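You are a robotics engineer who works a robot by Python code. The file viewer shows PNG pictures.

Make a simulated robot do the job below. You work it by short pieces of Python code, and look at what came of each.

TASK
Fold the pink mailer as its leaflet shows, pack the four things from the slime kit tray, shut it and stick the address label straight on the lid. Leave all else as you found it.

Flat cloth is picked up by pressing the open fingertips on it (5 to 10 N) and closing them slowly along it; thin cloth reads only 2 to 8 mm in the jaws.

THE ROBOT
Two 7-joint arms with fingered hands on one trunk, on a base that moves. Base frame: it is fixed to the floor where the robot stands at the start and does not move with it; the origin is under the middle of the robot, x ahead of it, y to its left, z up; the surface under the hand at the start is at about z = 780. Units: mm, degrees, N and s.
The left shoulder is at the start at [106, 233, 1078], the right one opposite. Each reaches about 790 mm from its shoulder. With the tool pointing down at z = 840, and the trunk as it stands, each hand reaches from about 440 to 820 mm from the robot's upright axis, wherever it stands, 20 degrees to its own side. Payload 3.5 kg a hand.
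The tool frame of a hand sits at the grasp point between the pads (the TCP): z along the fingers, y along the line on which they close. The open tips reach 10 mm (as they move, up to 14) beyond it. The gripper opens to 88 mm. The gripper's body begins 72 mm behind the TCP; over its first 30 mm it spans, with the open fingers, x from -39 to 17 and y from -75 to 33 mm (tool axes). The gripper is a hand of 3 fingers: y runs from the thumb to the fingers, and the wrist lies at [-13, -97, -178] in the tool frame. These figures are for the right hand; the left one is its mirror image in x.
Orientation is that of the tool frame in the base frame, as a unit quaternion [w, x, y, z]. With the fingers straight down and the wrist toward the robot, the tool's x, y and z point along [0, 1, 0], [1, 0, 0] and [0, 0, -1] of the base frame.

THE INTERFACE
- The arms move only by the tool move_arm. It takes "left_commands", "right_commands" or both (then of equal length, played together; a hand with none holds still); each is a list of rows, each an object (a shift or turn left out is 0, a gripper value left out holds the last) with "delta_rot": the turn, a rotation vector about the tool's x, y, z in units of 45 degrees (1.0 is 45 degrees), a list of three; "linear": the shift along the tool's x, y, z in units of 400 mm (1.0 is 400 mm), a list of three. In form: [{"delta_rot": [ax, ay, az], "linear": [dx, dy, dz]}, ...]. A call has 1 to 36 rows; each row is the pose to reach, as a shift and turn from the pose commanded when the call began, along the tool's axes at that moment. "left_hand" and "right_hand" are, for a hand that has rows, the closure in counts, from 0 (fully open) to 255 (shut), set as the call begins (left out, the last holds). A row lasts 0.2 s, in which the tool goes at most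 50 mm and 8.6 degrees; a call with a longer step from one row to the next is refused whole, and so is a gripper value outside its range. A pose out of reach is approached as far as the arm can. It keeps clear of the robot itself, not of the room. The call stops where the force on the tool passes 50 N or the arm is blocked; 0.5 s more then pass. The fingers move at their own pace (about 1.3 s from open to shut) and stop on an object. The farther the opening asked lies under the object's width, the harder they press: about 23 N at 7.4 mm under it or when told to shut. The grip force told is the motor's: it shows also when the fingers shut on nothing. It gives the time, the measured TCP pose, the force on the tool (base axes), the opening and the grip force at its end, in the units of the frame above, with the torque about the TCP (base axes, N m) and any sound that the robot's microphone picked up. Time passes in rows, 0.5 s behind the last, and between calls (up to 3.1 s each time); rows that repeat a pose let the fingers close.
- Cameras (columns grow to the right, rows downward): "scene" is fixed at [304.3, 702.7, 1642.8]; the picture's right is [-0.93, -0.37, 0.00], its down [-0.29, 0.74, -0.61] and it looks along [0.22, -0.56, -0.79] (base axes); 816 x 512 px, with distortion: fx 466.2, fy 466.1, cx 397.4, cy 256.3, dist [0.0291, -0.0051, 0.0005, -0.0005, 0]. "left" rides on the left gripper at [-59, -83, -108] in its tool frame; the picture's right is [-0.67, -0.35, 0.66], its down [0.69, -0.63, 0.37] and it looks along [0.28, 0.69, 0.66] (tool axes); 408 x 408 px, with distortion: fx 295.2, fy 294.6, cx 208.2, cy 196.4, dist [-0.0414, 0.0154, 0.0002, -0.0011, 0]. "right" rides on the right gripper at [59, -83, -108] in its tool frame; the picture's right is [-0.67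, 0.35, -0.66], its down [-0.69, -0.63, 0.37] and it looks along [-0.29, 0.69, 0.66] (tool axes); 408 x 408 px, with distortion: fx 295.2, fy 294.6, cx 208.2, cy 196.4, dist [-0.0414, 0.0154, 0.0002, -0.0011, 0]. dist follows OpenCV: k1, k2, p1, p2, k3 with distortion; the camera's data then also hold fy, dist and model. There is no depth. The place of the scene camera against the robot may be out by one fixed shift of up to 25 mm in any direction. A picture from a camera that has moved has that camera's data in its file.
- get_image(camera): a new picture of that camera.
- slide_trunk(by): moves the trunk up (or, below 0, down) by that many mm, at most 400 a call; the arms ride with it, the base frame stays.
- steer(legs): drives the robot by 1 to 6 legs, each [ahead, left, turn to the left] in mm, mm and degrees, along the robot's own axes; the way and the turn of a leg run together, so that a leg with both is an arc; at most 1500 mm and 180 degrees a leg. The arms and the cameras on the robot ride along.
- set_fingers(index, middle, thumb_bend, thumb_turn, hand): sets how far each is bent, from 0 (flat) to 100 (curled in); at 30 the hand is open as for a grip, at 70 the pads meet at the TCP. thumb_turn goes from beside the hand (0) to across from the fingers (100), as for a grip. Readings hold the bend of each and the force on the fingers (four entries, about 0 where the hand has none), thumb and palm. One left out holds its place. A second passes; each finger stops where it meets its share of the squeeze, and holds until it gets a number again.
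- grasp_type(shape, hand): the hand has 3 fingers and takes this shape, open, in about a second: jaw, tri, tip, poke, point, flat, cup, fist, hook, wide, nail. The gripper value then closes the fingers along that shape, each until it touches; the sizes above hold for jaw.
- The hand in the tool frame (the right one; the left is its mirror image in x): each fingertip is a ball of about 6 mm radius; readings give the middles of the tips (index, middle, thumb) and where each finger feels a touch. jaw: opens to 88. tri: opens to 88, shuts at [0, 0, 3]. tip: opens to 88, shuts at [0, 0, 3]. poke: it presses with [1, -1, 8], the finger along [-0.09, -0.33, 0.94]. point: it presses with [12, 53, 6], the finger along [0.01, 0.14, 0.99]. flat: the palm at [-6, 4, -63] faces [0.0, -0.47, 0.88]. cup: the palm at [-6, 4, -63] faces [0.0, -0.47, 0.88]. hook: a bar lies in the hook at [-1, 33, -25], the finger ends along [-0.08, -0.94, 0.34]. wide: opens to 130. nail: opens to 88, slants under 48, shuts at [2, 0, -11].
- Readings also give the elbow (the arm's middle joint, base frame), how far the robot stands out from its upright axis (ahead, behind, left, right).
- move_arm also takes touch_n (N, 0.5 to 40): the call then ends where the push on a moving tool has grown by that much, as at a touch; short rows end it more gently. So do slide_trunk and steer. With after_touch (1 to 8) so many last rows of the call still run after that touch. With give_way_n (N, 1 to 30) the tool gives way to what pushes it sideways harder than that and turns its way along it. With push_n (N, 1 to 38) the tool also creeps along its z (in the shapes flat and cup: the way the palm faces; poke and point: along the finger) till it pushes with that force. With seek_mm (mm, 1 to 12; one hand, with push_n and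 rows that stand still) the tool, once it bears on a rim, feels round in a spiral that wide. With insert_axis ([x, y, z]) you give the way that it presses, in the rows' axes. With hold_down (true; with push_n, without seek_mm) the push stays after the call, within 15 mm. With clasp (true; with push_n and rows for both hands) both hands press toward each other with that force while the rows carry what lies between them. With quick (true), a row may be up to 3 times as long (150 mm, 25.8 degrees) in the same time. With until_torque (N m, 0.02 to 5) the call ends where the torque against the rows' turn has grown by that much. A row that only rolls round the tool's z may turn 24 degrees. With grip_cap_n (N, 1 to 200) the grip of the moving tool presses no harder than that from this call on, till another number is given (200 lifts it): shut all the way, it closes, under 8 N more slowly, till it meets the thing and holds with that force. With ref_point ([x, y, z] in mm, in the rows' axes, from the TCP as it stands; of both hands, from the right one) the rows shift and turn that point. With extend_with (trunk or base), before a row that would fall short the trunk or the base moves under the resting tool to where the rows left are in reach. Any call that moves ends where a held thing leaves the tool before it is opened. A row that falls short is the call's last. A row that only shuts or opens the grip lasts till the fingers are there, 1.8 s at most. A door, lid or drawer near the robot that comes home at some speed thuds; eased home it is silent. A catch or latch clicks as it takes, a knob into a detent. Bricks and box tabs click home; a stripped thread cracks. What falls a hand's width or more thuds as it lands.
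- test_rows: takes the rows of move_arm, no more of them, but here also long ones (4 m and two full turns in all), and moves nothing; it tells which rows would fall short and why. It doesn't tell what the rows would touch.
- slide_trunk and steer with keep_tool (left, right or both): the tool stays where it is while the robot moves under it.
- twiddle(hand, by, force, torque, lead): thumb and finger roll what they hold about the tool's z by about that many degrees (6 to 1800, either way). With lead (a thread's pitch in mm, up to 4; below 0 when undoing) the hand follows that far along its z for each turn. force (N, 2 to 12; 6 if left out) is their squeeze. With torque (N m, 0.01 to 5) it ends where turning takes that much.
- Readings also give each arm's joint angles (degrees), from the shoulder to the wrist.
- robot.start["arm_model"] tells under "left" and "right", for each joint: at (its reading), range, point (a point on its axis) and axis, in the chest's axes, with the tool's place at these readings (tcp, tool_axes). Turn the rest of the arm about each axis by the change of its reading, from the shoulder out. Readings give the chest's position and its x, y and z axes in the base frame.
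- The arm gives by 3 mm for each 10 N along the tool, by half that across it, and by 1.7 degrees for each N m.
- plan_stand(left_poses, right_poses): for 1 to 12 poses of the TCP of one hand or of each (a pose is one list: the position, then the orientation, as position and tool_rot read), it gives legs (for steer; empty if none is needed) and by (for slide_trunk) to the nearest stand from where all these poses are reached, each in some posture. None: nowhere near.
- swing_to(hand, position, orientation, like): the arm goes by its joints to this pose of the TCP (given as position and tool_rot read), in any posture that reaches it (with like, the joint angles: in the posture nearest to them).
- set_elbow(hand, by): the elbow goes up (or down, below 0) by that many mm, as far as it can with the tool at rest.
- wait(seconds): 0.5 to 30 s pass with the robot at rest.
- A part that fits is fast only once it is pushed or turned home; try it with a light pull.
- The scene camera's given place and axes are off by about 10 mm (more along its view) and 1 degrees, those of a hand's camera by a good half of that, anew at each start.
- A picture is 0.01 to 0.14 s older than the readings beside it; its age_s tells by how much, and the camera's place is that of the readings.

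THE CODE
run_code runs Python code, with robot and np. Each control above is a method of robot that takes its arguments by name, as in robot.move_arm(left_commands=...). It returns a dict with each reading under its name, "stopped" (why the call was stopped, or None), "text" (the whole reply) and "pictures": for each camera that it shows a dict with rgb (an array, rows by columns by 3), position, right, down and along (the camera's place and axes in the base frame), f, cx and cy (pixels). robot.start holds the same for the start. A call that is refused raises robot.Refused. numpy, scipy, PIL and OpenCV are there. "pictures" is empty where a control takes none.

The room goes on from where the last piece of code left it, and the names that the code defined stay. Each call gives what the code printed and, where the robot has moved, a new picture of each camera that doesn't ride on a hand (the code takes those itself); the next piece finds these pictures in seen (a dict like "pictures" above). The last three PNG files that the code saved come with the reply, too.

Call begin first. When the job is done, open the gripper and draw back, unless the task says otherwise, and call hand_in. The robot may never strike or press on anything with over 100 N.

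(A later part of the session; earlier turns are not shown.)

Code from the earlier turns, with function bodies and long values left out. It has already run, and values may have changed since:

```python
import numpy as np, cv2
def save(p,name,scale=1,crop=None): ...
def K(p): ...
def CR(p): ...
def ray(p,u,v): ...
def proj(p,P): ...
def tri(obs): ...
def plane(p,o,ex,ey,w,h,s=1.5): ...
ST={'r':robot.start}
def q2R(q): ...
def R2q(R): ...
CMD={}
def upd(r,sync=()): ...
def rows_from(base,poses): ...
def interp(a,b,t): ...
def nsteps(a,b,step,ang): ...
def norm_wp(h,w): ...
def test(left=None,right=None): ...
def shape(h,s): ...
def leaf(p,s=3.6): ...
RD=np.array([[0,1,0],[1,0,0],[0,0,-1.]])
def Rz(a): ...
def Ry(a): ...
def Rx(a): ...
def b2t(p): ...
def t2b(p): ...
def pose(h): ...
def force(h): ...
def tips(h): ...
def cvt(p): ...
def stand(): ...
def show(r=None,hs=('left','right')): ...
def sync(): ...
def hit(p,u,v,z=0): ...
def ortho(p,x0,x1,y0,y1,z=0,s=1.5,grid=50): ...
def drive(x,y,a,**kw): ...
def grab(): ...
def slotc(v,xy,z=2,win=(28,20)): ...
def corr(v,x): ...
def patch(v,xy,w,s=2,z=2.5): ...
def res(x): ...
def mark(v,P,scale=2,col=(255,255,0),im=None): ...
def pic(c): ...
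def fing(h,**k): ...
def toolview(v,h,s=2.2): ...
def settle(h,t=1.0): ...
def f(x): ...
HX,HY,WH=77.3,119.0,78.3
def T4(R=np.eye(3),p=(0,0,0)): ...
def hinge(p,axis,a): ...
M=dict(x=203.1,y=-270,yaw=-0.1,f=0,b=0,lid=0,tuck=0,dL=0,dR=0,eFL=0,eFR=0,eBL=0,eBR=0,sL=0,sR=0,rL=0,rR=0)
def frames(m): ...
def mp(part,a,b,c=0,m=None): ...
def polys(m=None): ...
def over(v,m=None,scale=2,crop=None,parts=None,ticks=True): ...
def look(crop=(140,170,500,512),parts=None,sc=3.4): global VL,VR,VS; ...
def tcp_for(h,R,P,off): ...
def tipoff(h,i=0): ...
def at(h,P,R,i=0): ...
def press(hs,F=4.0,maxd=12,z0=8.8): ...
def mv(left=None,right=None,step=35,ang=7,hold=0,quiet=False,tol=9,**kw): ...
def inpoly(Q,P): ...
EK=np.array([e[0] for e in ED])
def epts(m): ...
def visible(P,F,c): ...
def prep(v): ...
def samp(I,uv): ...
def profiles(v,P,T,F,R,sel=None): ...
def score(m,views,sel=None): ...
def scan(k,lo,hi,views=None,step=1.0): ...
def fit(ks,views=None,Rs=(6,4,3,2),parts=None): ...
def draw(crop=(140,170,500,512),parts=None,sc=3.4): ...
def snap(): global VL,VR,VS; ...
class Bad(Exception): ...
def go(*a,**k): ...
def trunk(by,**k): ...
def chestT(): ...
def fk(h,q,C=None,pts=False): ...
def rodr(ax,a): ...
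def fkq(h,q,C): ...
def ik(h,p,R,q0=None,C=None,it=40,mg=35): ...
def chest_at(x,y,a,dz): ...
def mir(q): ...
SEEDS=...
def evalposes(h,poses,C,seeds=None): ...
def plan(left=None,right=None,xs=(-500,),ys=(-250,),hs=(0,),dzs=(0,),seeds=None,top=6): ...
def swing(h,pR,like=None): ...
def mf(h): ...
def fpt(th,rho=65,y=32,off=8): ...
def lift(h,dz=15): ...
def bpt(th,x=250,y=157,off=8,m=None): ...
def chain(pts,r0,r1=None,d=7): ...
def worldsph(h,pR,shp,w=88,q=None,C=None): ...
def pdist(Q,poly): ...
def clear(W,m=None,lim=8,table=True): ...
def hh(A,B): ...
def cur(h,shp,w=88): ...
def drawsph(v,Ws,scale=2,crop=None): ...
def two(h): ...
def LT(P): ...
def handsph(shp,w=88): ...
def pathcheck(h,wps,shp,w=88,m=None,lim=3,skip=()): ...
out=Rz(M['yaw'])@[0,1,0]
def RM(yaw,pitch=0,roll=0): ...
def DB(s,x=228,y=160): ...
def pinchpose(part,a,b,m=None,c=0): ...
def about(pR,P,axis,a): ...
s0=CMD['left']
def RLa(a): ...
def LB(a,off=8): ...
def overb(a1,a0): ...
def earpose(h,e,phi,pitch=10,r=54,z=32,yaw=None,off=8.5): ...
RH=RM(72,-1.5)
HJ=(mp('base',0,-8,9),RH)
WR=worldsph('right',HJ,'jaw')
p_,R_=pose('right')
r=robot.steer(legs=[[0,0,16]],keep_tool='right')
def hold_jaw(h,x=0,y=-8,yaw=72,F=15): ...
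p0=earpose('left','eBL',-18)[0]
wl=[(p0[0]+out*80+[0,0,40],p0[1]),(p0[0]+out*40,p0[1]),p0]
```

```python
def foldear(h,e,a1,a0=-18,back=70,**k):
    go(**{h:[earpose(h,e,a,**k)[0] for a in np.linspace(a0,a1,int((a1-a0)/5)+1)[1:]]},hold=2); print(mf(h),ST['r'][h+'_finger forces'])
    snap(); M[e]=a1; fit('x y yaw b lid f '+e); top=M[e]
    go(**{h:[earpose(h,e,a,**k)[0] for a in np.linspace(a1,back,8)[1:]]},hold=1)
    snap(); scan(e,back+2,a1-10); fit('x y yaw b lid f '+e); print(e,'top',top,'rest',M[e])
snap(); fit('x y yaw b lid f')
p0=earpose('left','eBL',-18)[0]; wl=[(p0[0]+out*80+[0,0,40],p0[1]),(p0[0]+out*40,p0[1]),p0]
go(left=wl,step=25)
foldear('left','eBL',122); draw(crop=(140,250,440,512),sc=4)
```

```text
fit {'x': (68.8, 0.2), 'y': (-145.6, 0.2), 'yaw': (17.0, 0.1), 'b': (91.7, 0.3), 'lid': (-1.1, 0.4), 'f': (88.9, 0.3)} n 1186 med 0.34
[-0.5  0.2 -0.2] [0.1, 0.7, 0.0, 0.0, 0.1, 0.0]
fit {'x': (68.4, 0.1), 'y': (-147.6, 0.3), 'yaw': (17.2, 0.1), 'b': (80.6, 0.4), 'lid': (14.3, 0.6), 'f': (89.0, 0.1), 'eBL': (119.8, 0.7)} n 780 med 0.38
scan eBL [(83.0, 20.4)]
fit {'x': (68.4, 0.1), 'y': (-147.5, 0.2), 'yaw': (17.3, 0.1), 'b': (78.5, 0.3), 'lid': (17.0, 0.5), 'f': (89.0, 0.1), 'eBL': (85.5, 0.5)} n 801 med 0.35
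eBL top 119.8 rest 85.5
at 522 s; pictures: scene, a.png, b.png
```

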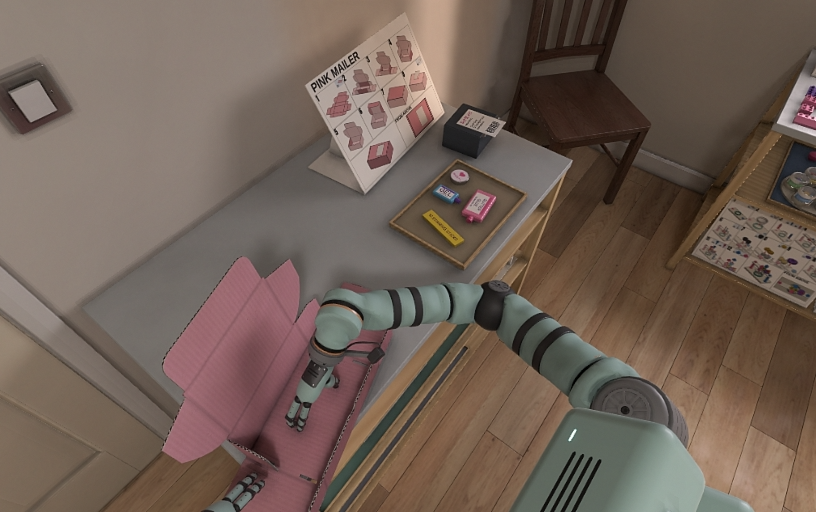

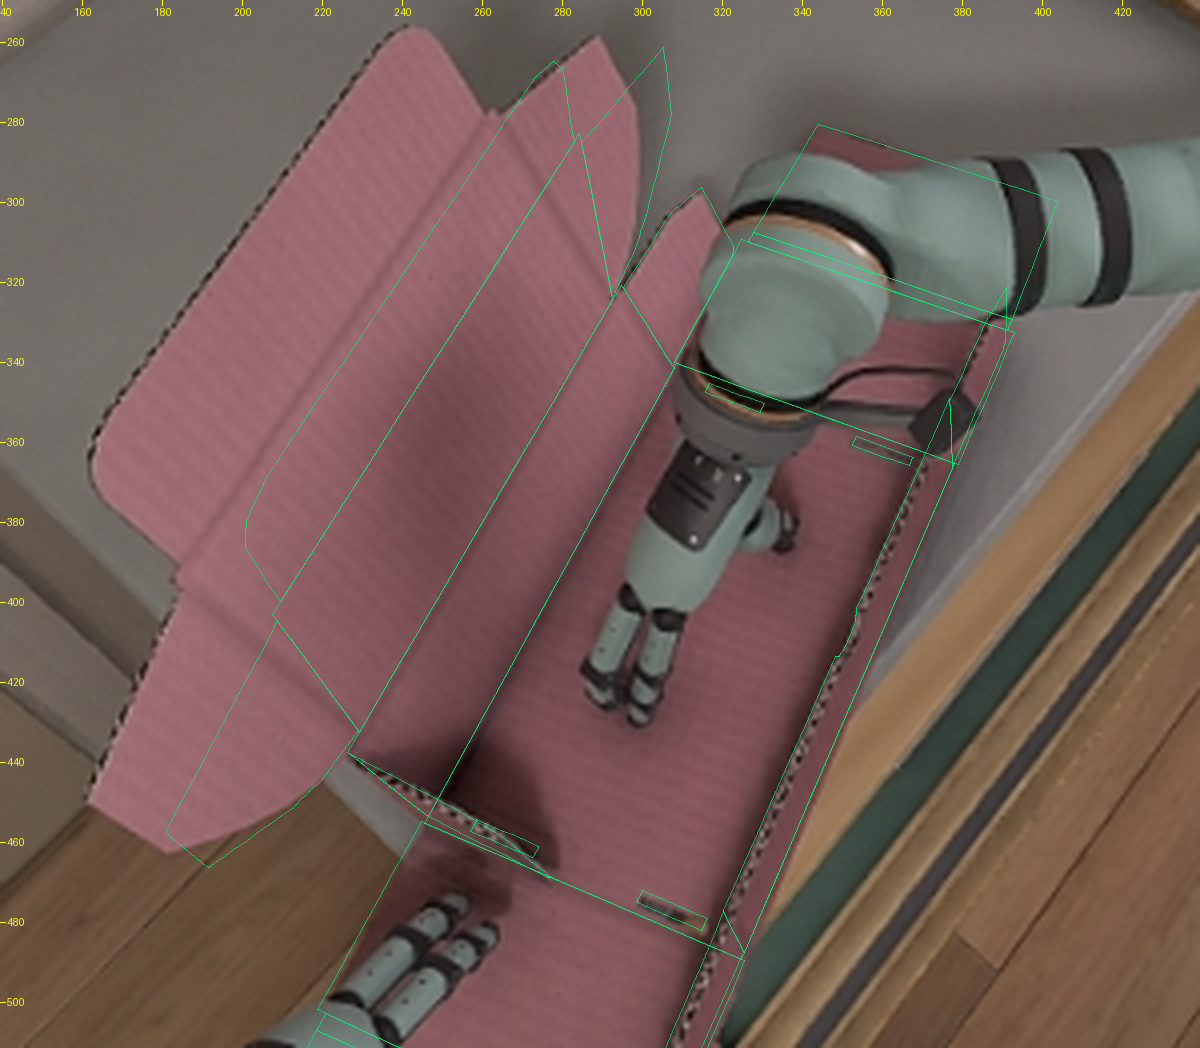

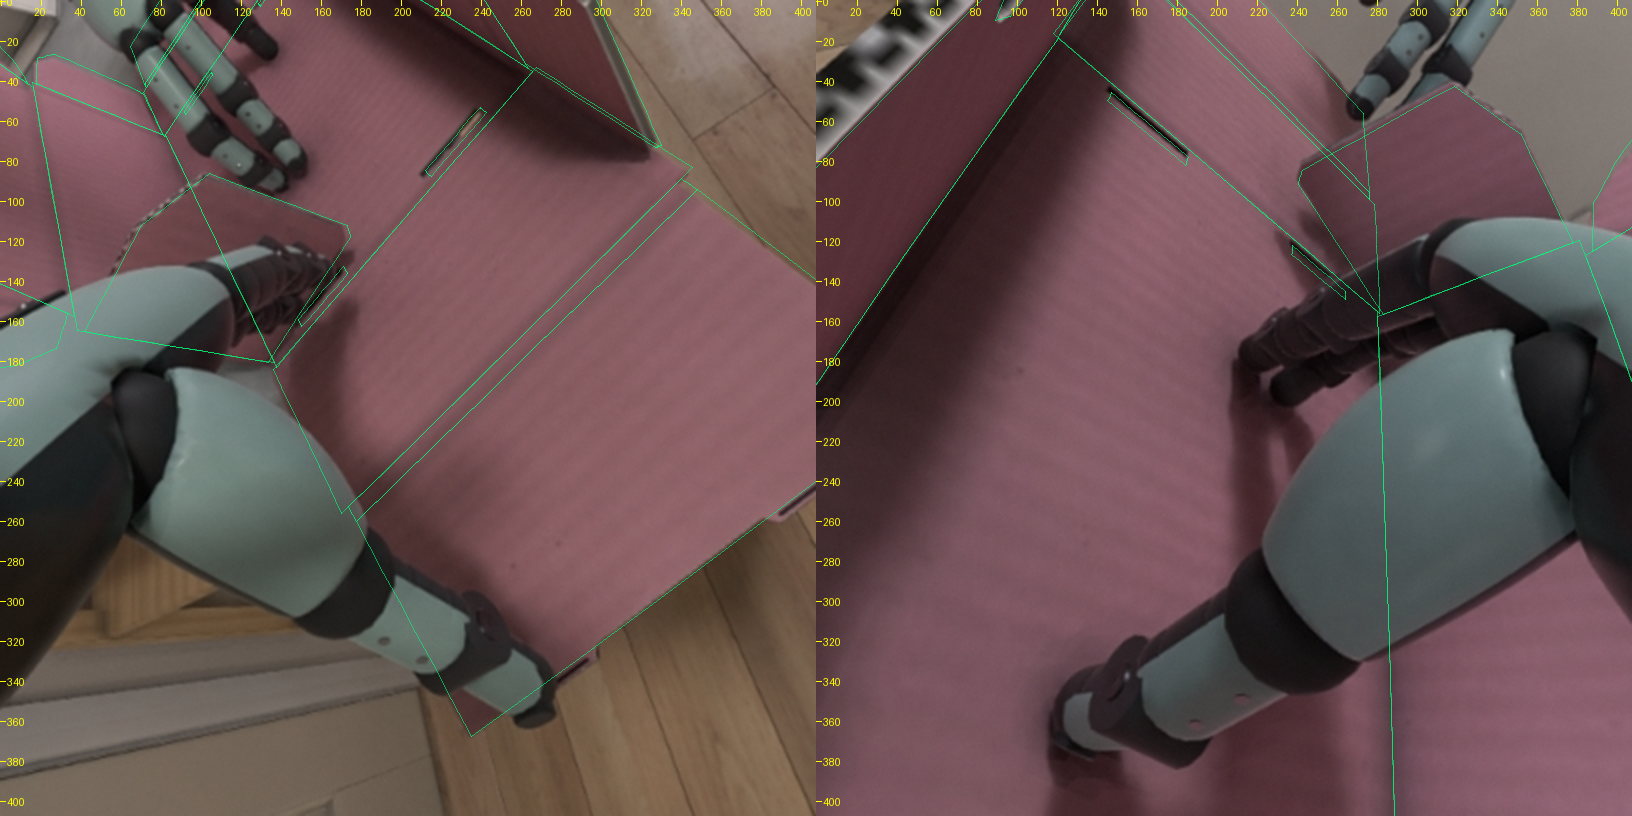

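```python
M.update(b=78,lid=0); fit('x y yaw b lid f eBL dL')
def foldear(h,e,a1,a0=-18,back=70,**k):
    go(**{h:[earpose(h,e,a,**k)[0] for a in np.linspace(a0,a1,int((a1-a0)/5)+1)[1:]]},hold=2); print(mf(h),ST['r'][h+'_finger forces'])
    go(**{h:[earpose(h,e,a,**k)[0] for a in np.linspace(a1,back,10)[1:]]},hold=1)
    snap(); M[e]=a1-36; w='b' if e[1]=='B' else 'f'; scan(w,66,93); scan(e,back+2,a1-20); fit('x y yaw b lid f '+e)
foldear('left','eBL',133,a0=70)
p0=earpose('left','eFL',-18)[0]; c=CMD['left']
wl=[(c[0]+out*75+[0,0,10],None),(p0[0]+out*35+[0,0,10],p0[1]),p0]
w=pathcheck('left',wl,'two'); assert not w
go(left=wl,step=25)
foldear('left','eFL',133); draw(crop=(140,250,440,512),sc=4)
```

```text
fit {'x': (68.3, 0.1), 'y': (-147.0, 0.2), 'yaw': (17.4, 0.1), 'b': (79.0, 0.3), 'lid': (0.1, 0.4), 'f': (88.9, 0.1), 'eBL': (85.6, 0.5), 'dL': (0.6, 0.8)} n 954 med 0.31
[-0.6  0.6  0.3] [0.0, 1.0, 0.0, 0.0, 0.0, 0.0]
scan b [(79.0, 51.0)]
scan eBL [(94.0, 25.1), (110.0, 13.1)]
fit {'x': (68.8, 0.2), 'y': (-146.7, 0.2), 'yaw': (17.4, 0.1), 'b': (79.6, 0.3), 'lid': (-0.3, 0.4), 'f': (88.7, 0.3), 'eBL': (94.8, 0.4)} n 965 med 0.28
path left margin 17 {}
[ 0.4  1.3 -0.1] [1.1, 0.1, 0.0, 0.1, 0.0, 0.0]
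scan f [(83.0, 58.2)]
scan eFL [(90.0, 20.4)]
fit {'x': (70.3, 0.1), 'y': (-146.1, 0.2), 'yaw': (17.5, 0.0), 'b': (81.1, 0.3), 'lid': (-2.0, 0.5), 'f': (80.7, 0.2), 'eFL': (90.3, 0.6)} n 1023 med 0.34
at 545 s; pictures: scene, a.png, b.png
```

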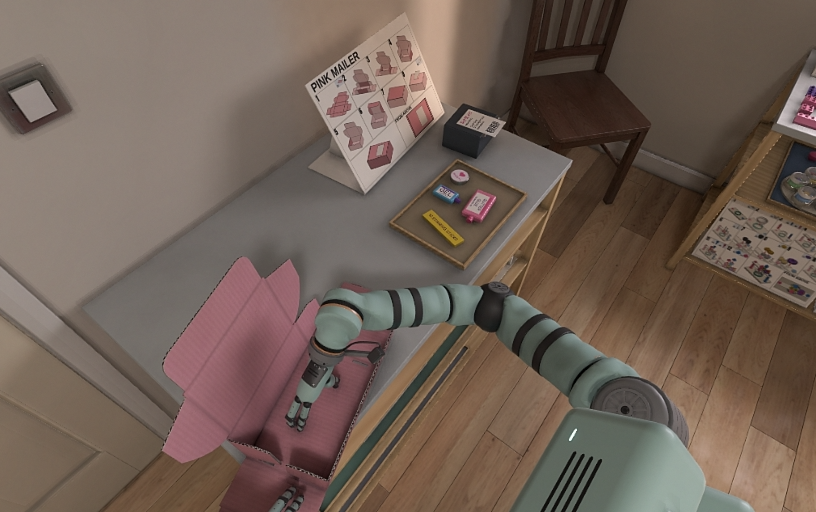

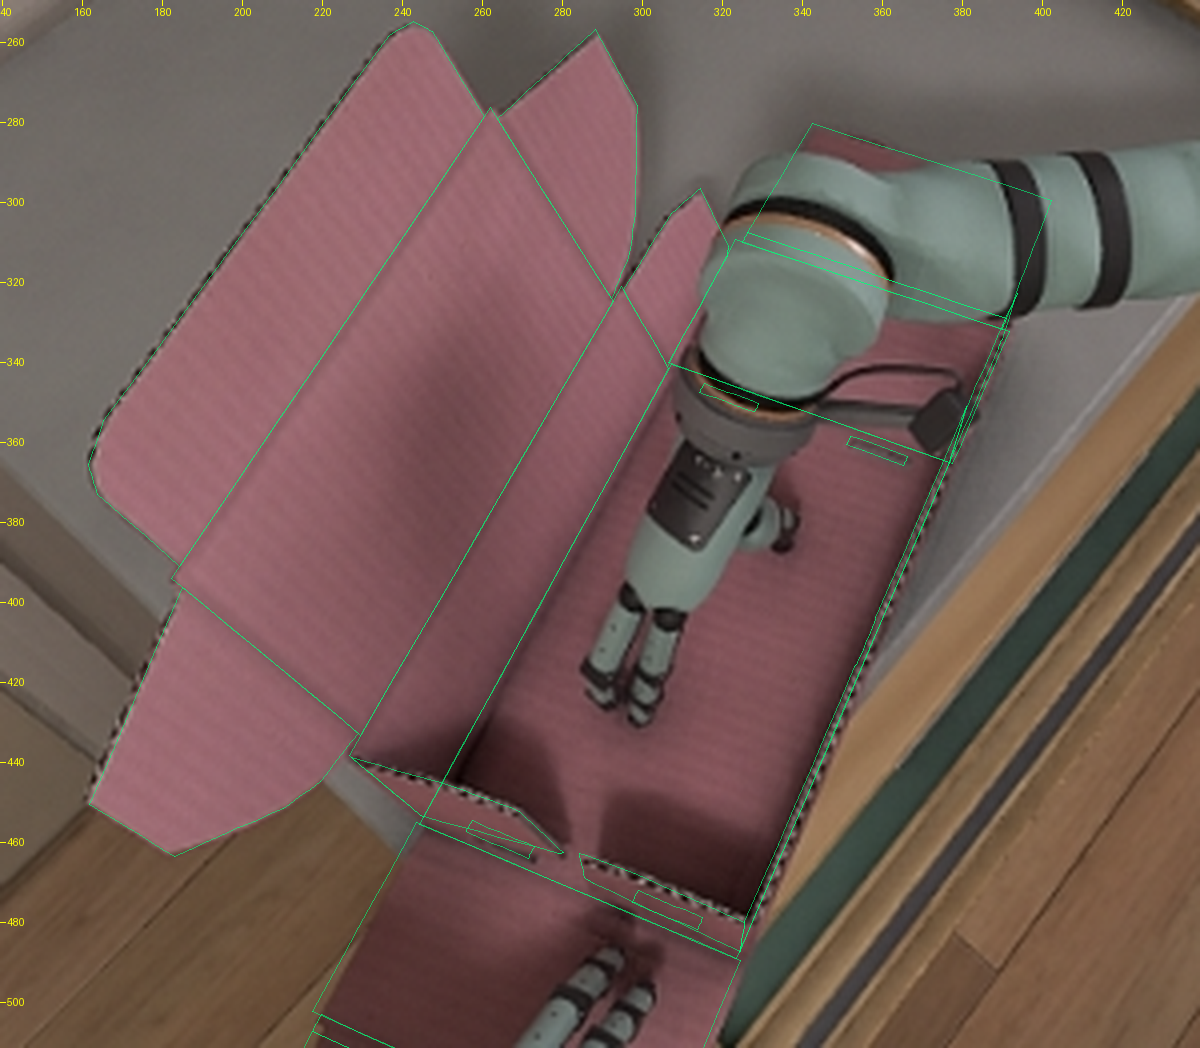

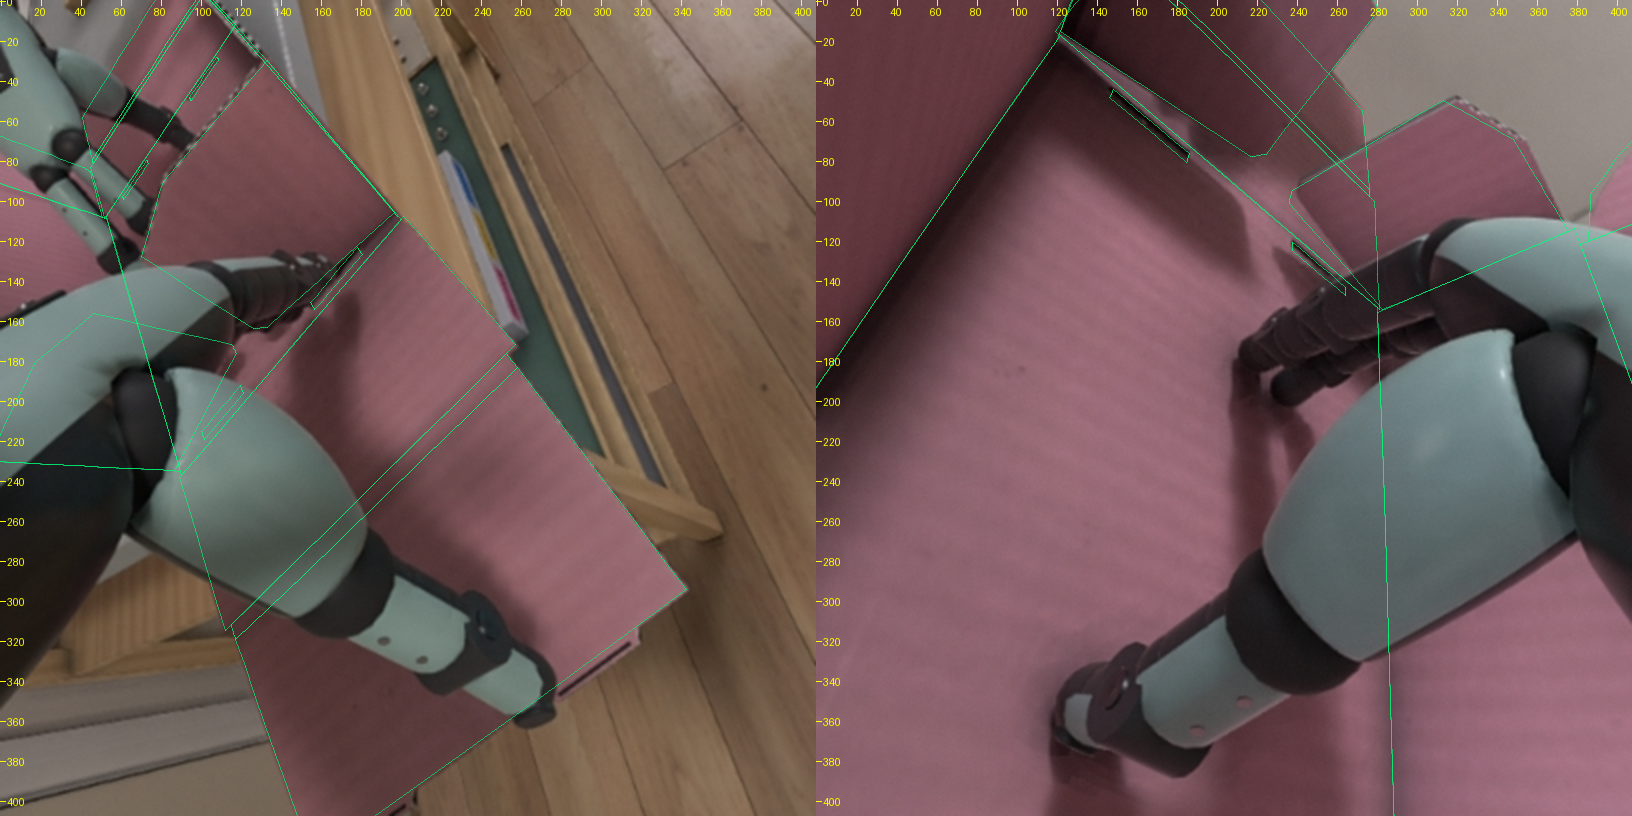

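```python
foldear('left','eFL',138,a0=70)
c=CMD['left']; go(left=[(c[0]+out*70+[0,0,10],None),(c[0]+out*90+[0,0,120],None)])
p_,R_=pose('right'); go(right=[(p_+[0,0,20],None),(mp('base',-15,-30,135),None),(mp('base',-15,-210,135),None)],step=25)
shape('left','jaw'); settle('left',1.5)
snap(); fit('x y yaw b lid f eBL eFL')
def wallpinch(y=40,rho=58,m=None):
    m=m or M; return (mp('f',-HX-rho,y,0,m),Rz(m['yaw'])@Ry(m['f']-90)@RD)
pp=wallpinch(); print(pp); wl=[(pp[0]+[0,0,90],pp[1]),pp]
pathcheck('left',wl,'jaw',45)
m2={**M,'x':56,'y':-168,'yaw':0}; print(ik('left',*pp),ik('left',*wallpinch(m=m2)))
print(hh(worldsph('left',wallpinch(m=m2),'jaw',10),cur('right','jaw')),clear(cur('right','jaw'),m2,20))
```

```text
[ 0.3  0.7 -0.1] [1.6, 0.0, 0.1, 0.0, 0.0, 0.0]
scan f [(78.0, 73.3), (92.0, 42.9)]
scan eFL [(102.0, 22.0)]
fit {'x': (69.3, 0.1), 'y': (-146.4, 0.2), 'yaw': (17.4, 0.0), 'b': (80.3, 0.3), 'lid': (-1.2, 0.4), 'f': (78.1, 0.2), 'eFL': (102.2, 0.6)} n 1041 med 0.24
left jaw [30.0, 30.0, 34.0, 97.0] [[-5.5, 49.0, 2.1], [8.7, 49.6, 2.7], [0.3, -49.2, 0.8]] 82.7
fit {'x': (68.5, 0.1), 'y': (-145.8, 0.2), 'yaw': (17.4, 0.0), 'b': (80.0, 0.3), 'lid': (-0.9, 0.4), 'f': (79.1, 0.2), 'eBL': (95.1, 0.5), 'eFL': (102.2, 0.7)} n 1673 med 0.24
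(array([ -27.7, -134. ,   58.8]), array([[-0.3,  0.9,  0.2],
       [ 1. ,  0.3,  0.1],
       [ 0. ,  0.2, -1. ]]))
path left margin 12 {}
(array([ 123.4,   26.7,  -91.8,  111.5,   96.8, -116.7,  162.2]), np.float64(0.08138453864595958), np.float64(9.805773986914375)) (array([  96.5,   30.4,  -67.9,  119.7,   81.3, -128.2,  137.5]), np.float64(0.028095127062866498), np.float64(24.309912336985775))
(np.float64(196.0), 'palm', 'idx') []
at 564 s; pictures: scene
```

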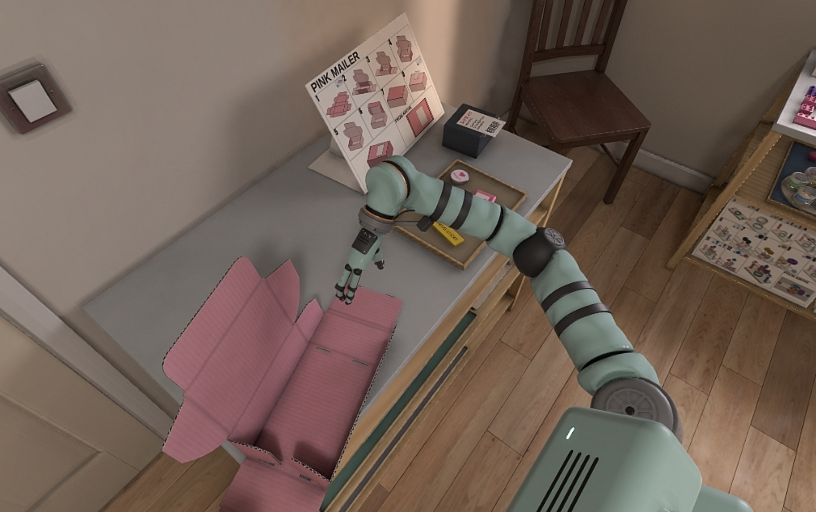

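```python
def wallpinch(y=40,rho=58,m=None):
    m=m or M; return (mp('f',-HX-rho,y,0,m),Rz(m['yaw'])@Ry((m['f']-90)*.5)@RD)
pp=wallpinch(); wl=[(pp[0]+[0,0,90],pp[1]),pp]
r=test(left=wl+[wallpinch(m=m2)])
if 'every row' in r['text']:
    go(left=wl,left_hand=120,step=25,hold=1)
    r=mv(left=pp,left_hand=255,grip_cap_n=20,hold=8); print(r['left_fingertips'])
    m0=dict(M); ms=[{**M,'x':m0['x']+(56-m0['x'])*t,'y':m0['y']+(-168-m0['y'])*t,'yaw':m0['yaw']*(1-t)} for t in np.linspace(0,1,14)[1:]]
    r=mv(left=[wallpinch(m=m) for m in ms],hold=1)
    M.update(ms[-1]); snap(); scan('yaw',-3,14); fit('x y yaw b lid f',Rs=(10,6,4,2)); draw(crop=(140,230,460,512),sc=3.8)
```

```text
every row is in reach
left fingertips at the last pose, as now bent (base frame): [[484.0, 507.0, 841.0], [489.0, 521.0, 840.0], [391.0, 540.0, 833.0]]
t 572.5 stopped: None ["left joints allow a turn about the tool's z of: [180.0, -30.0]"]
  left [ -28.1 -133.1   58. ] F [0.6 0.1 0.4] w 0.0 ff [13.5, 6.5, 0.1, 0.0, 19.6, 0.0] j [118, 29, -85, 111, 100, -120, 158]
[[-3.8, 2.9, 2.5], [8.0, 2.8, 2.8], [-0.1, -6.8, 1.9]]
t 575.5 stopped: None ["left joints allow a turn about the tool's z of: [170.0, -30.0]"]
  left [ -32.7 -128.7   57.8] F [0.2 1.1 1.6] w 0.0 ff [16.6, 3.6, 0.1, 0.0, 19.9, 0.0] j [111, 35, -79, 118, 87, -111, 137]
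scan yaw [(14.0, 64.3)]
fit {'x': (55.8, 0.1), 'y': (-148.7, 0.2), 'yaw': (14.7, 0.1), 'b': (80.6, 0.3), 'lid': (-1.1, 0.4), 'f': (77.3, 0.2)} n 1315 med 0.3
at 576 s; pictures: scene, a.png, b.png
```

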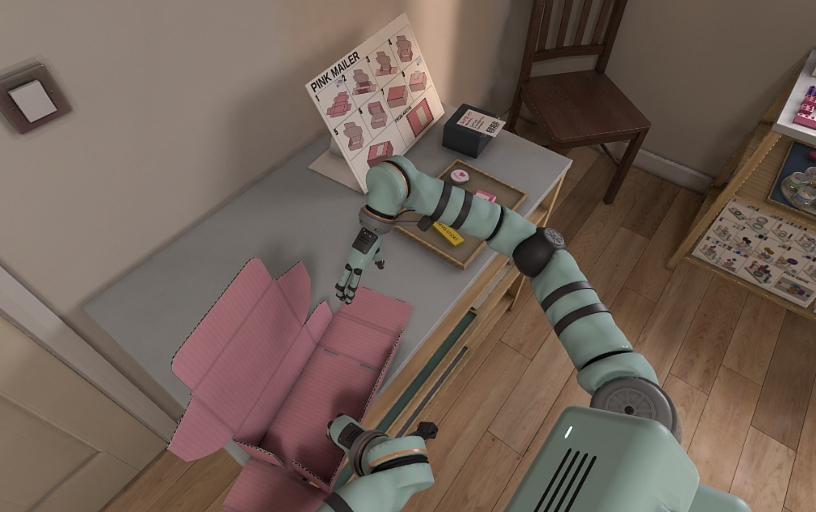

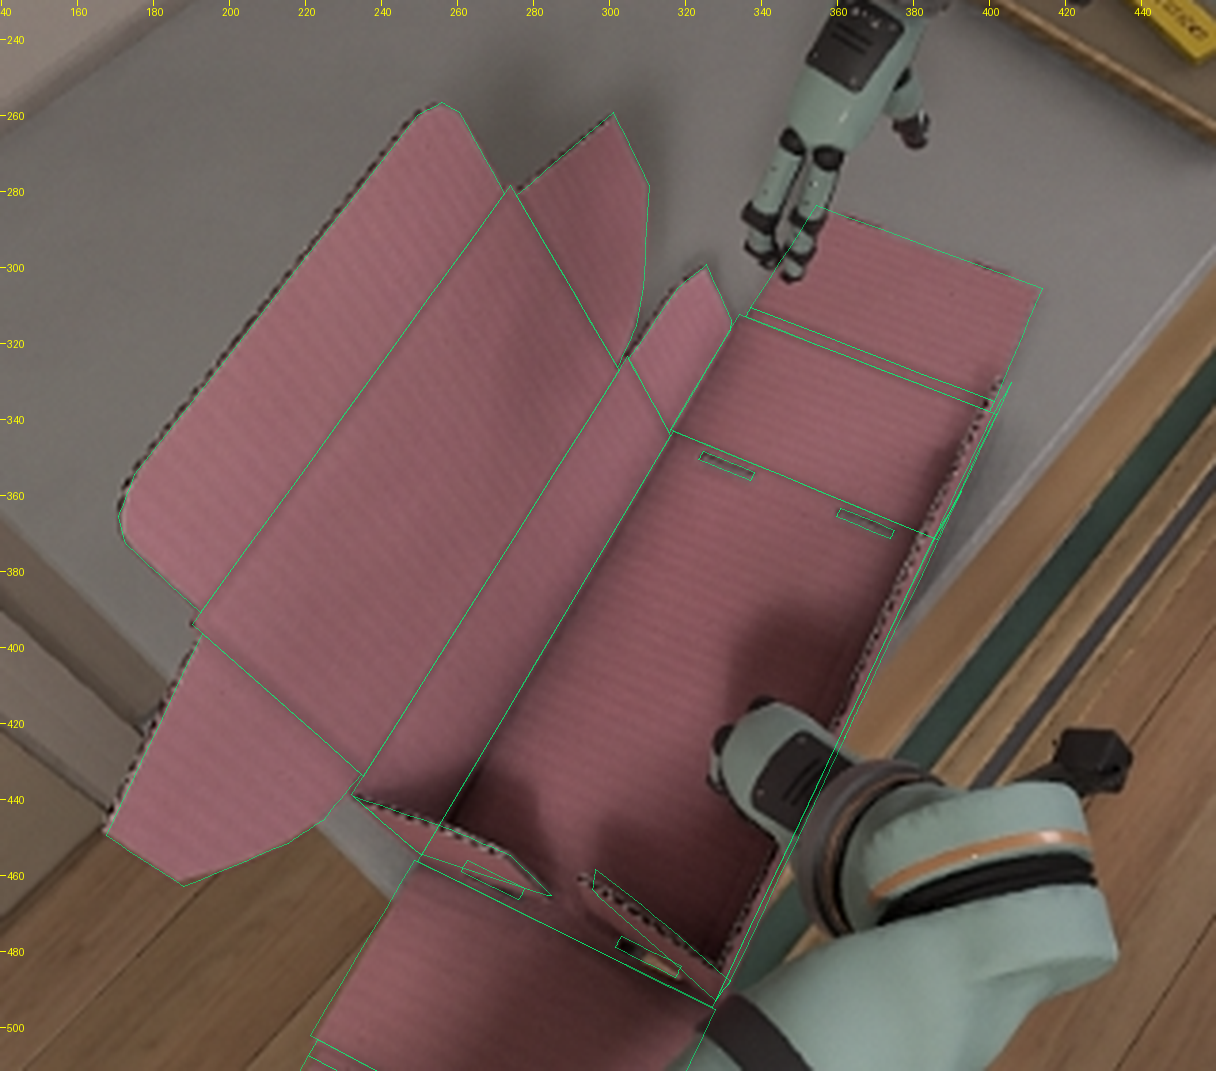

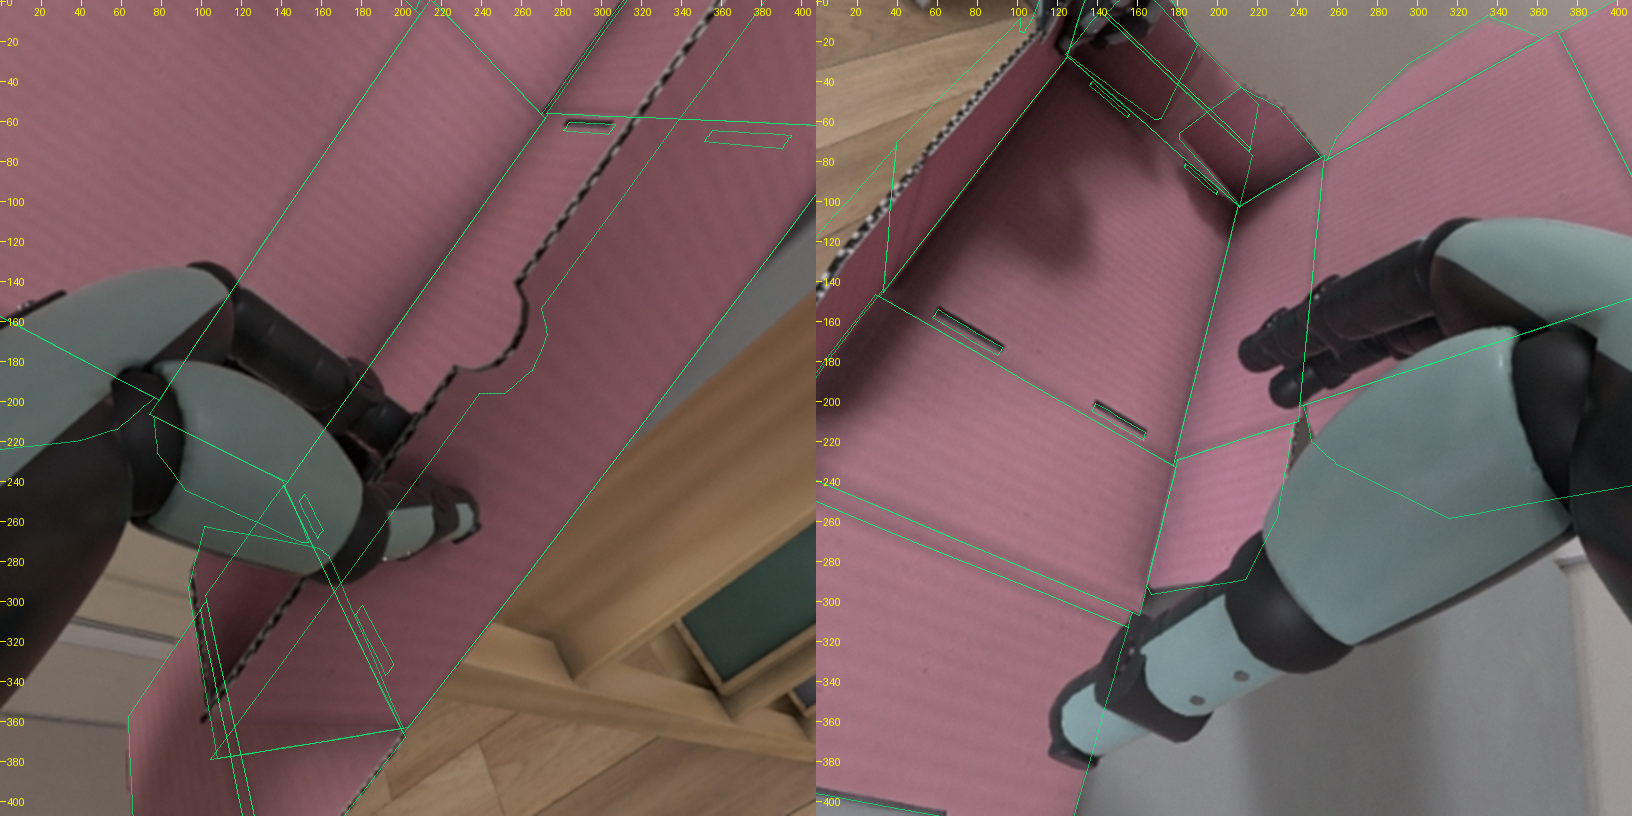

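```python
M['f']=82; fit('x y yaw f eFL')
go(left=(CMD['left'][0]+[0,0,1.2],None))
R_=RM(80,3); P=mp('base',92,-225,0)
wp=[at('right',P+[0,0,120],R_),at('right',P+[0,0,11],R_)]
w=pathcheck('right',wp,'jaw',lim=4)
go(right=wp,step=25,hold=1); press(['right'],F=1.6,z0=6.5); print(tips('right'))
piv=pose('left')[0]*[1,1,0]; s0=CMD['right']
go(right=[(about(s0,piv,[0,0,1],a)[0],about(s0,piv,[0,0,1],a*.5)[1]) for a in np.linspace(0,-10,12)[1:]],hold=1); print(tips('right'),force('right'),force('left'))
def rotM(a):
    c=piv+Rz(a)@(np.array([M['x'],M['y'],0])-piv); M.update(x=c[0],y=c[1],yaw=M['yaw']+a)
rotM(-7); snap(); fit('x y yaw',Rs=(12,8,4,2)); fit('x y yaw b lid f'); draw(crop=(140,230,460,512),sc=3.8)
```

```text
fit {'x': (55.8, 0.1), 'y': (-147.8, 0.1), 'yaw': (14.7, 0.0), 'f': (83.7, 0.1), 'eFL': (102.9, 0.6)} n 1370 med 0.28
path right margin -3 {}
  ! right off target by 113.2 mm 1.6 deg
t 577.6 stopped: None ['right hand out of reach, approached as far as the arm can: row 5 (row 5: the arm is stretched; short by 23.0 mm and 1.0 degrees)', "right joints allow a turn about the tool's z of: [0.0, 0.0]"]
  right [ 193.8 -382.   129.4] F [-0.4  0.2 -0.5] w 85.8 ff [0.0, 0.1, 0.1, 0.1, 0.0, 0.0] j [108, 48, -60, 12, -114, 128, 43]
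Traceback (most recent call last):
  File "code80", line 7, in <module>
    go(right=wp,step=25,hold=1); press(['right'],F=1.6,z0=6.5); print(tips('right'))
    ~~^^^^^^^^^^^^^^^^^^^^^^^^^
  File "code29", line 5, in go
    if r['bad']: raise Bad('move failed')
                 ^^^^^^^^^^^^^^^^^^^^^^^^
Bad: move failed
at 578 s; pictures: scene
```

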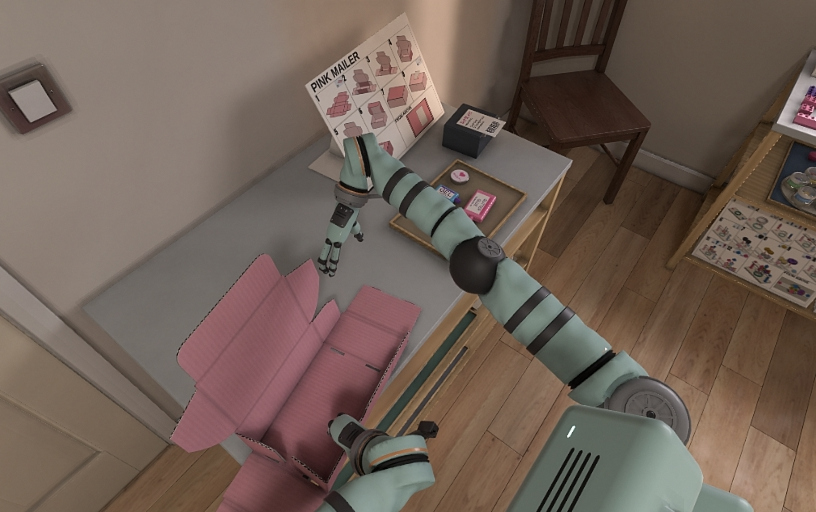

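```python
snap()
print(M)
print(pose('left'),pose('right'),stand())
save(VS['rgb'],'a.png',2)
```

```text
{'x': 55.8, 'y': -147.8, 'yaw': 14.7, 'f': 83.7, 'b': 80.6, 'lid': -1.1, 'tuck': 1.8, 'dL': 0.6, 'dR': 0.0, 'eFL': 102.9, 'eFR': 0, 'eBL': 95.1, 'eBR': 0, 'sL': 0, 'sR': 0, 'rL': 0, 'rR': 0}
(array([ -33.7, -129.6,   59.5]), array([[-0. ,  1. ,  0.1],
       [ 1. ,  0. , -0. ],
       [-0. ,  0.1, -1. ]])) (array([ 193.8, -382. ,  129.4]), array([[-1. , -0.1,  0. ],
       [-0.1,  1. , -0. ],
       [-0. , -0. , -1. ]])) [-529.7 -145.8    7.9]
at 578 s; pictures: a.png
```

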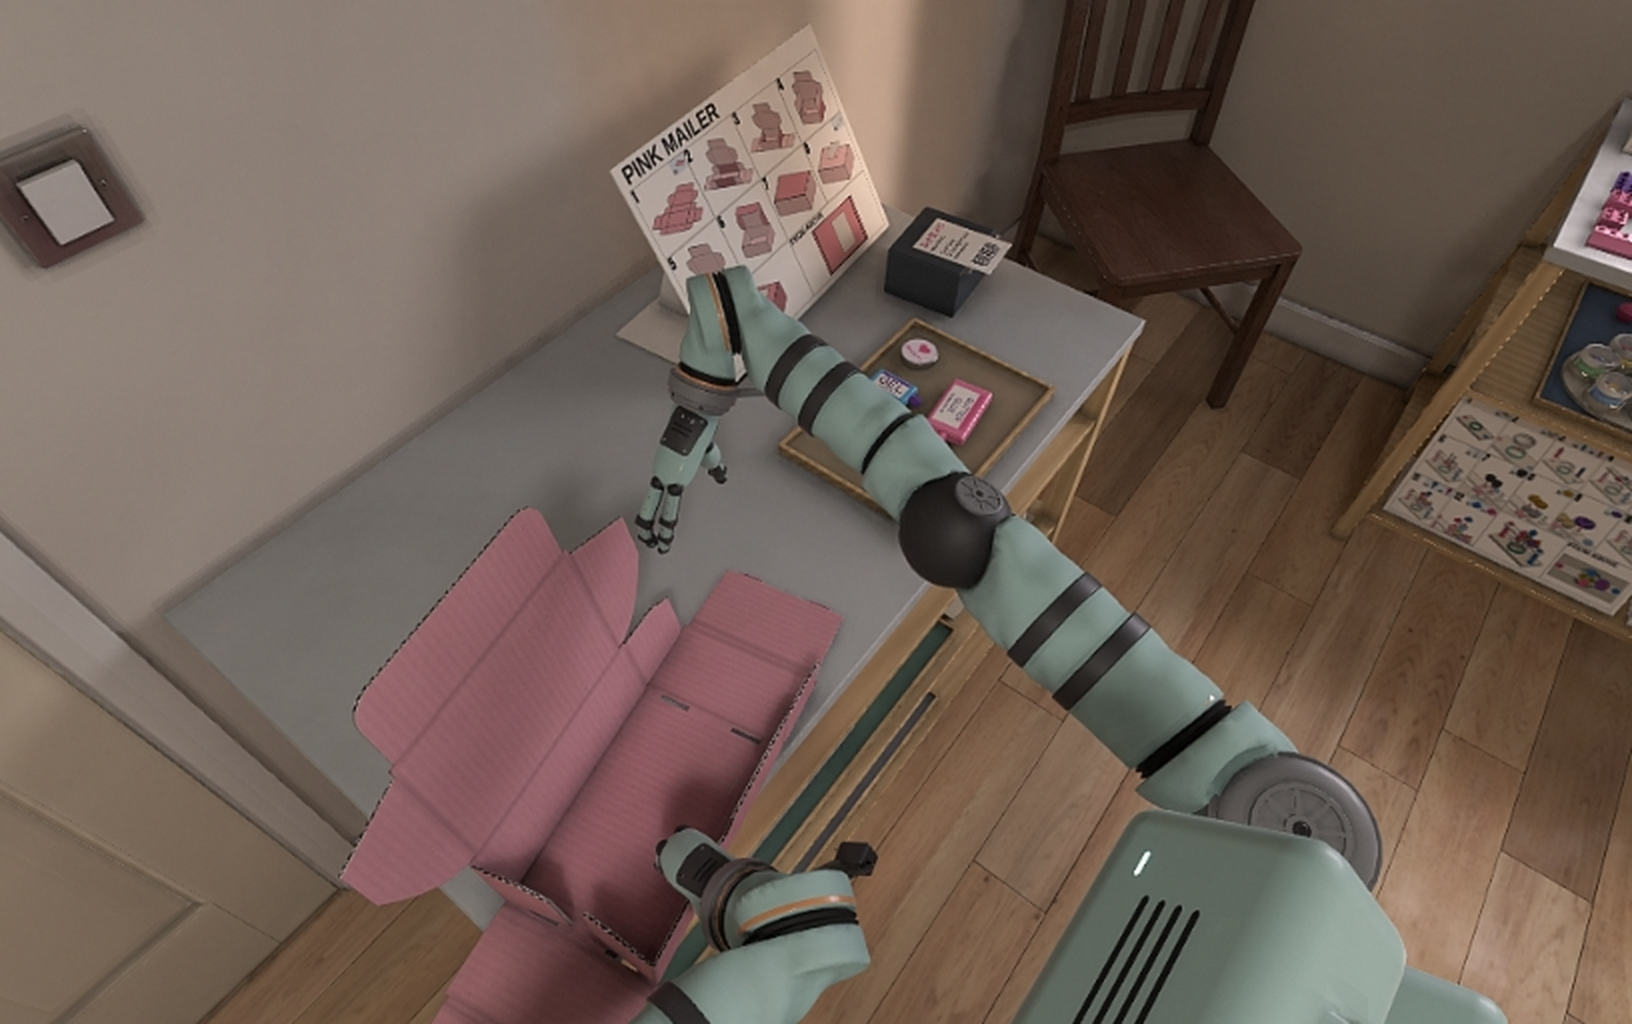

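```python
M0=dict(M)
print(scan('yaw',0,20))
fit('x y yaw')
fit('x y yaw f b')
print(M)
draw()
```

```text
scan yaw [(11.0, 188.1)]
None
fit {'x': (53.2, 0.1), 'y': (-154.1, 0.2), 'yaw': (11.6, 0.0)} n 1216 med 0.29
fit {'x': (52.9, 0.1), 'y': (-155.1, 0.1), 'yaw': (11.7, 0.0), 'f': (85.5, 0.2), 'b': (80.3, 0.1)} n 1220 med 0.22
{'x': 52.9, 'y': -155.1, 'yaw': 11.7, 'f': 85.5, 'b': 80.3, 'lid': -1.1, 'tuck': 1.8, 'dL': 0.6, 'dR': 0.0, 'eFL': 102.9, 'eFR': 0, 'eBL': 95.1, 'eBR': 0, 'sL': 0, 'sR': 0, 'rL': 0, 'rR': 0}
at 578 s; pictures: a.png, b.png
```

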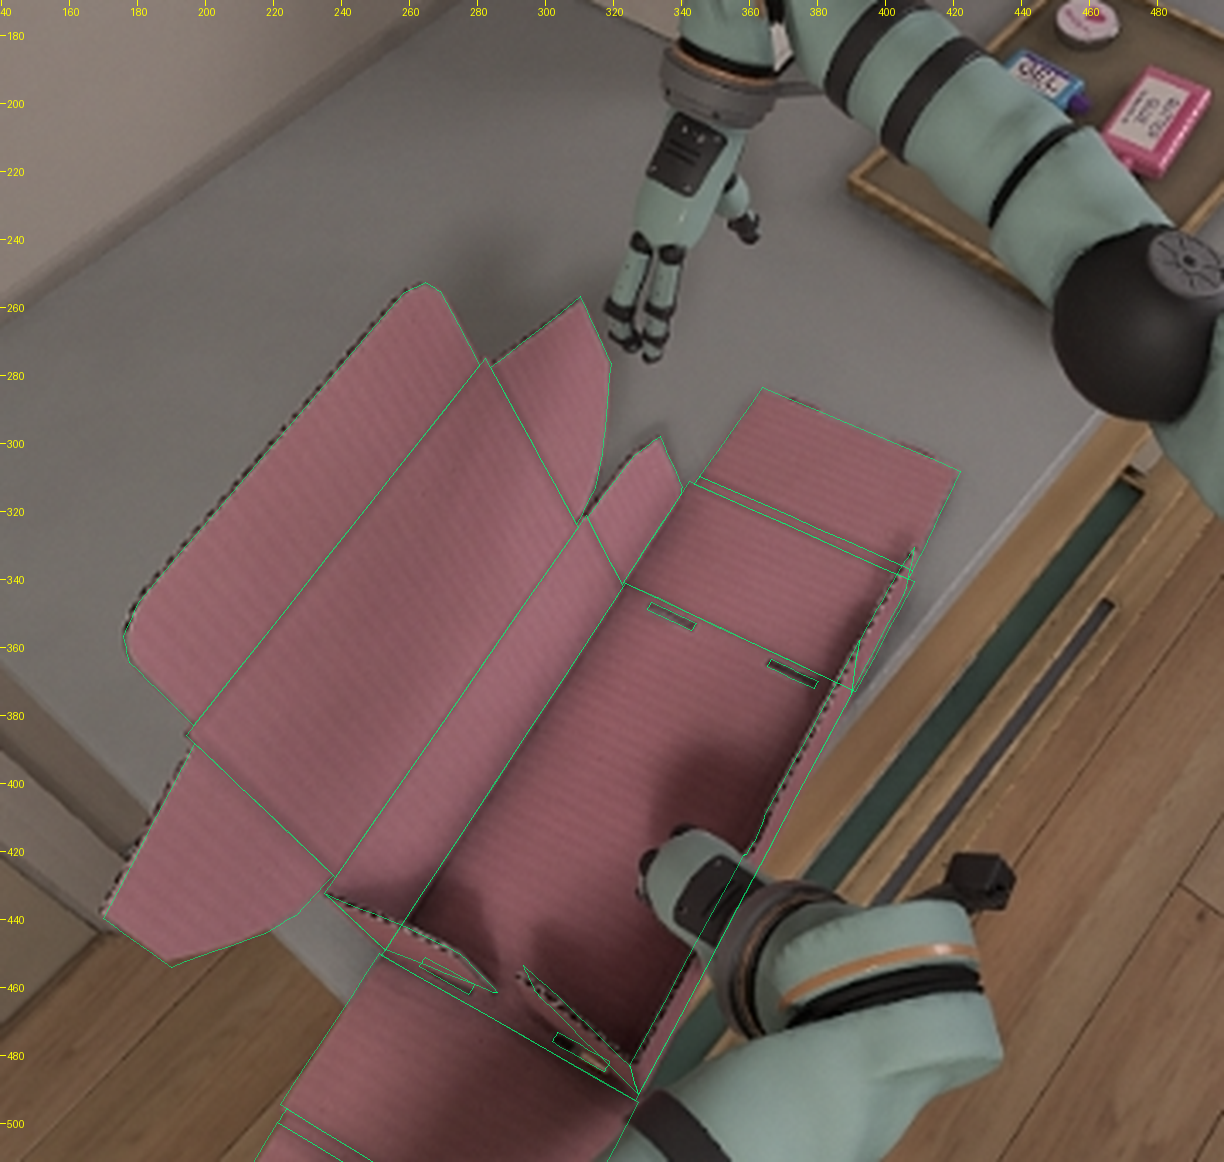

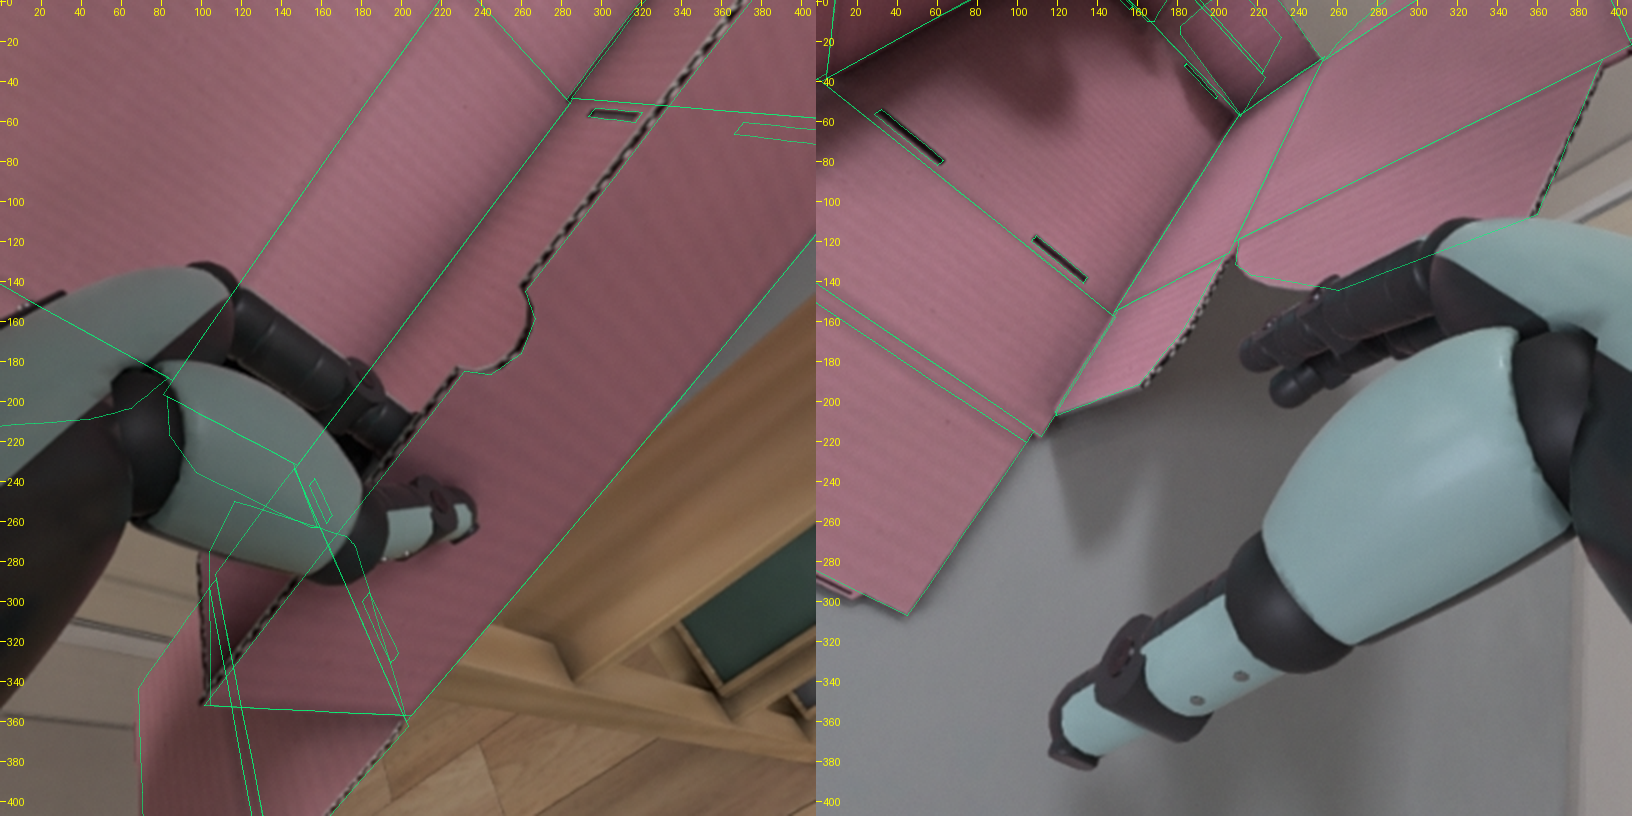

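```python
sync()
R_=RM(-5,-8)
P=mp('base',90,-255,0); print(P)
wp=[(np.array([P[0]-10,P[1]-10,125]),R_)]
pathcheck('right',wp,'jaw')
go(right=wp)
shape('right','poke'); settle('right',1.5)
wp=[at('right',[P[0],P[1],60],R_),at('right',[P[0],P[1],12],R_)]
pathcheck('right',wp,'poke')
```

```text
[ 192.7 -386.6    1.8]
path right margin -5 {}
right poke [71.0, 93.0, 100.0, 100.0] [[2.0, 0.6, 2.9], [-8.3, -3.3, -40.3], [4.8, -2.1, -33.8]] 0.0
path right margin -25 {}
at 584 s; pictures: scene
```

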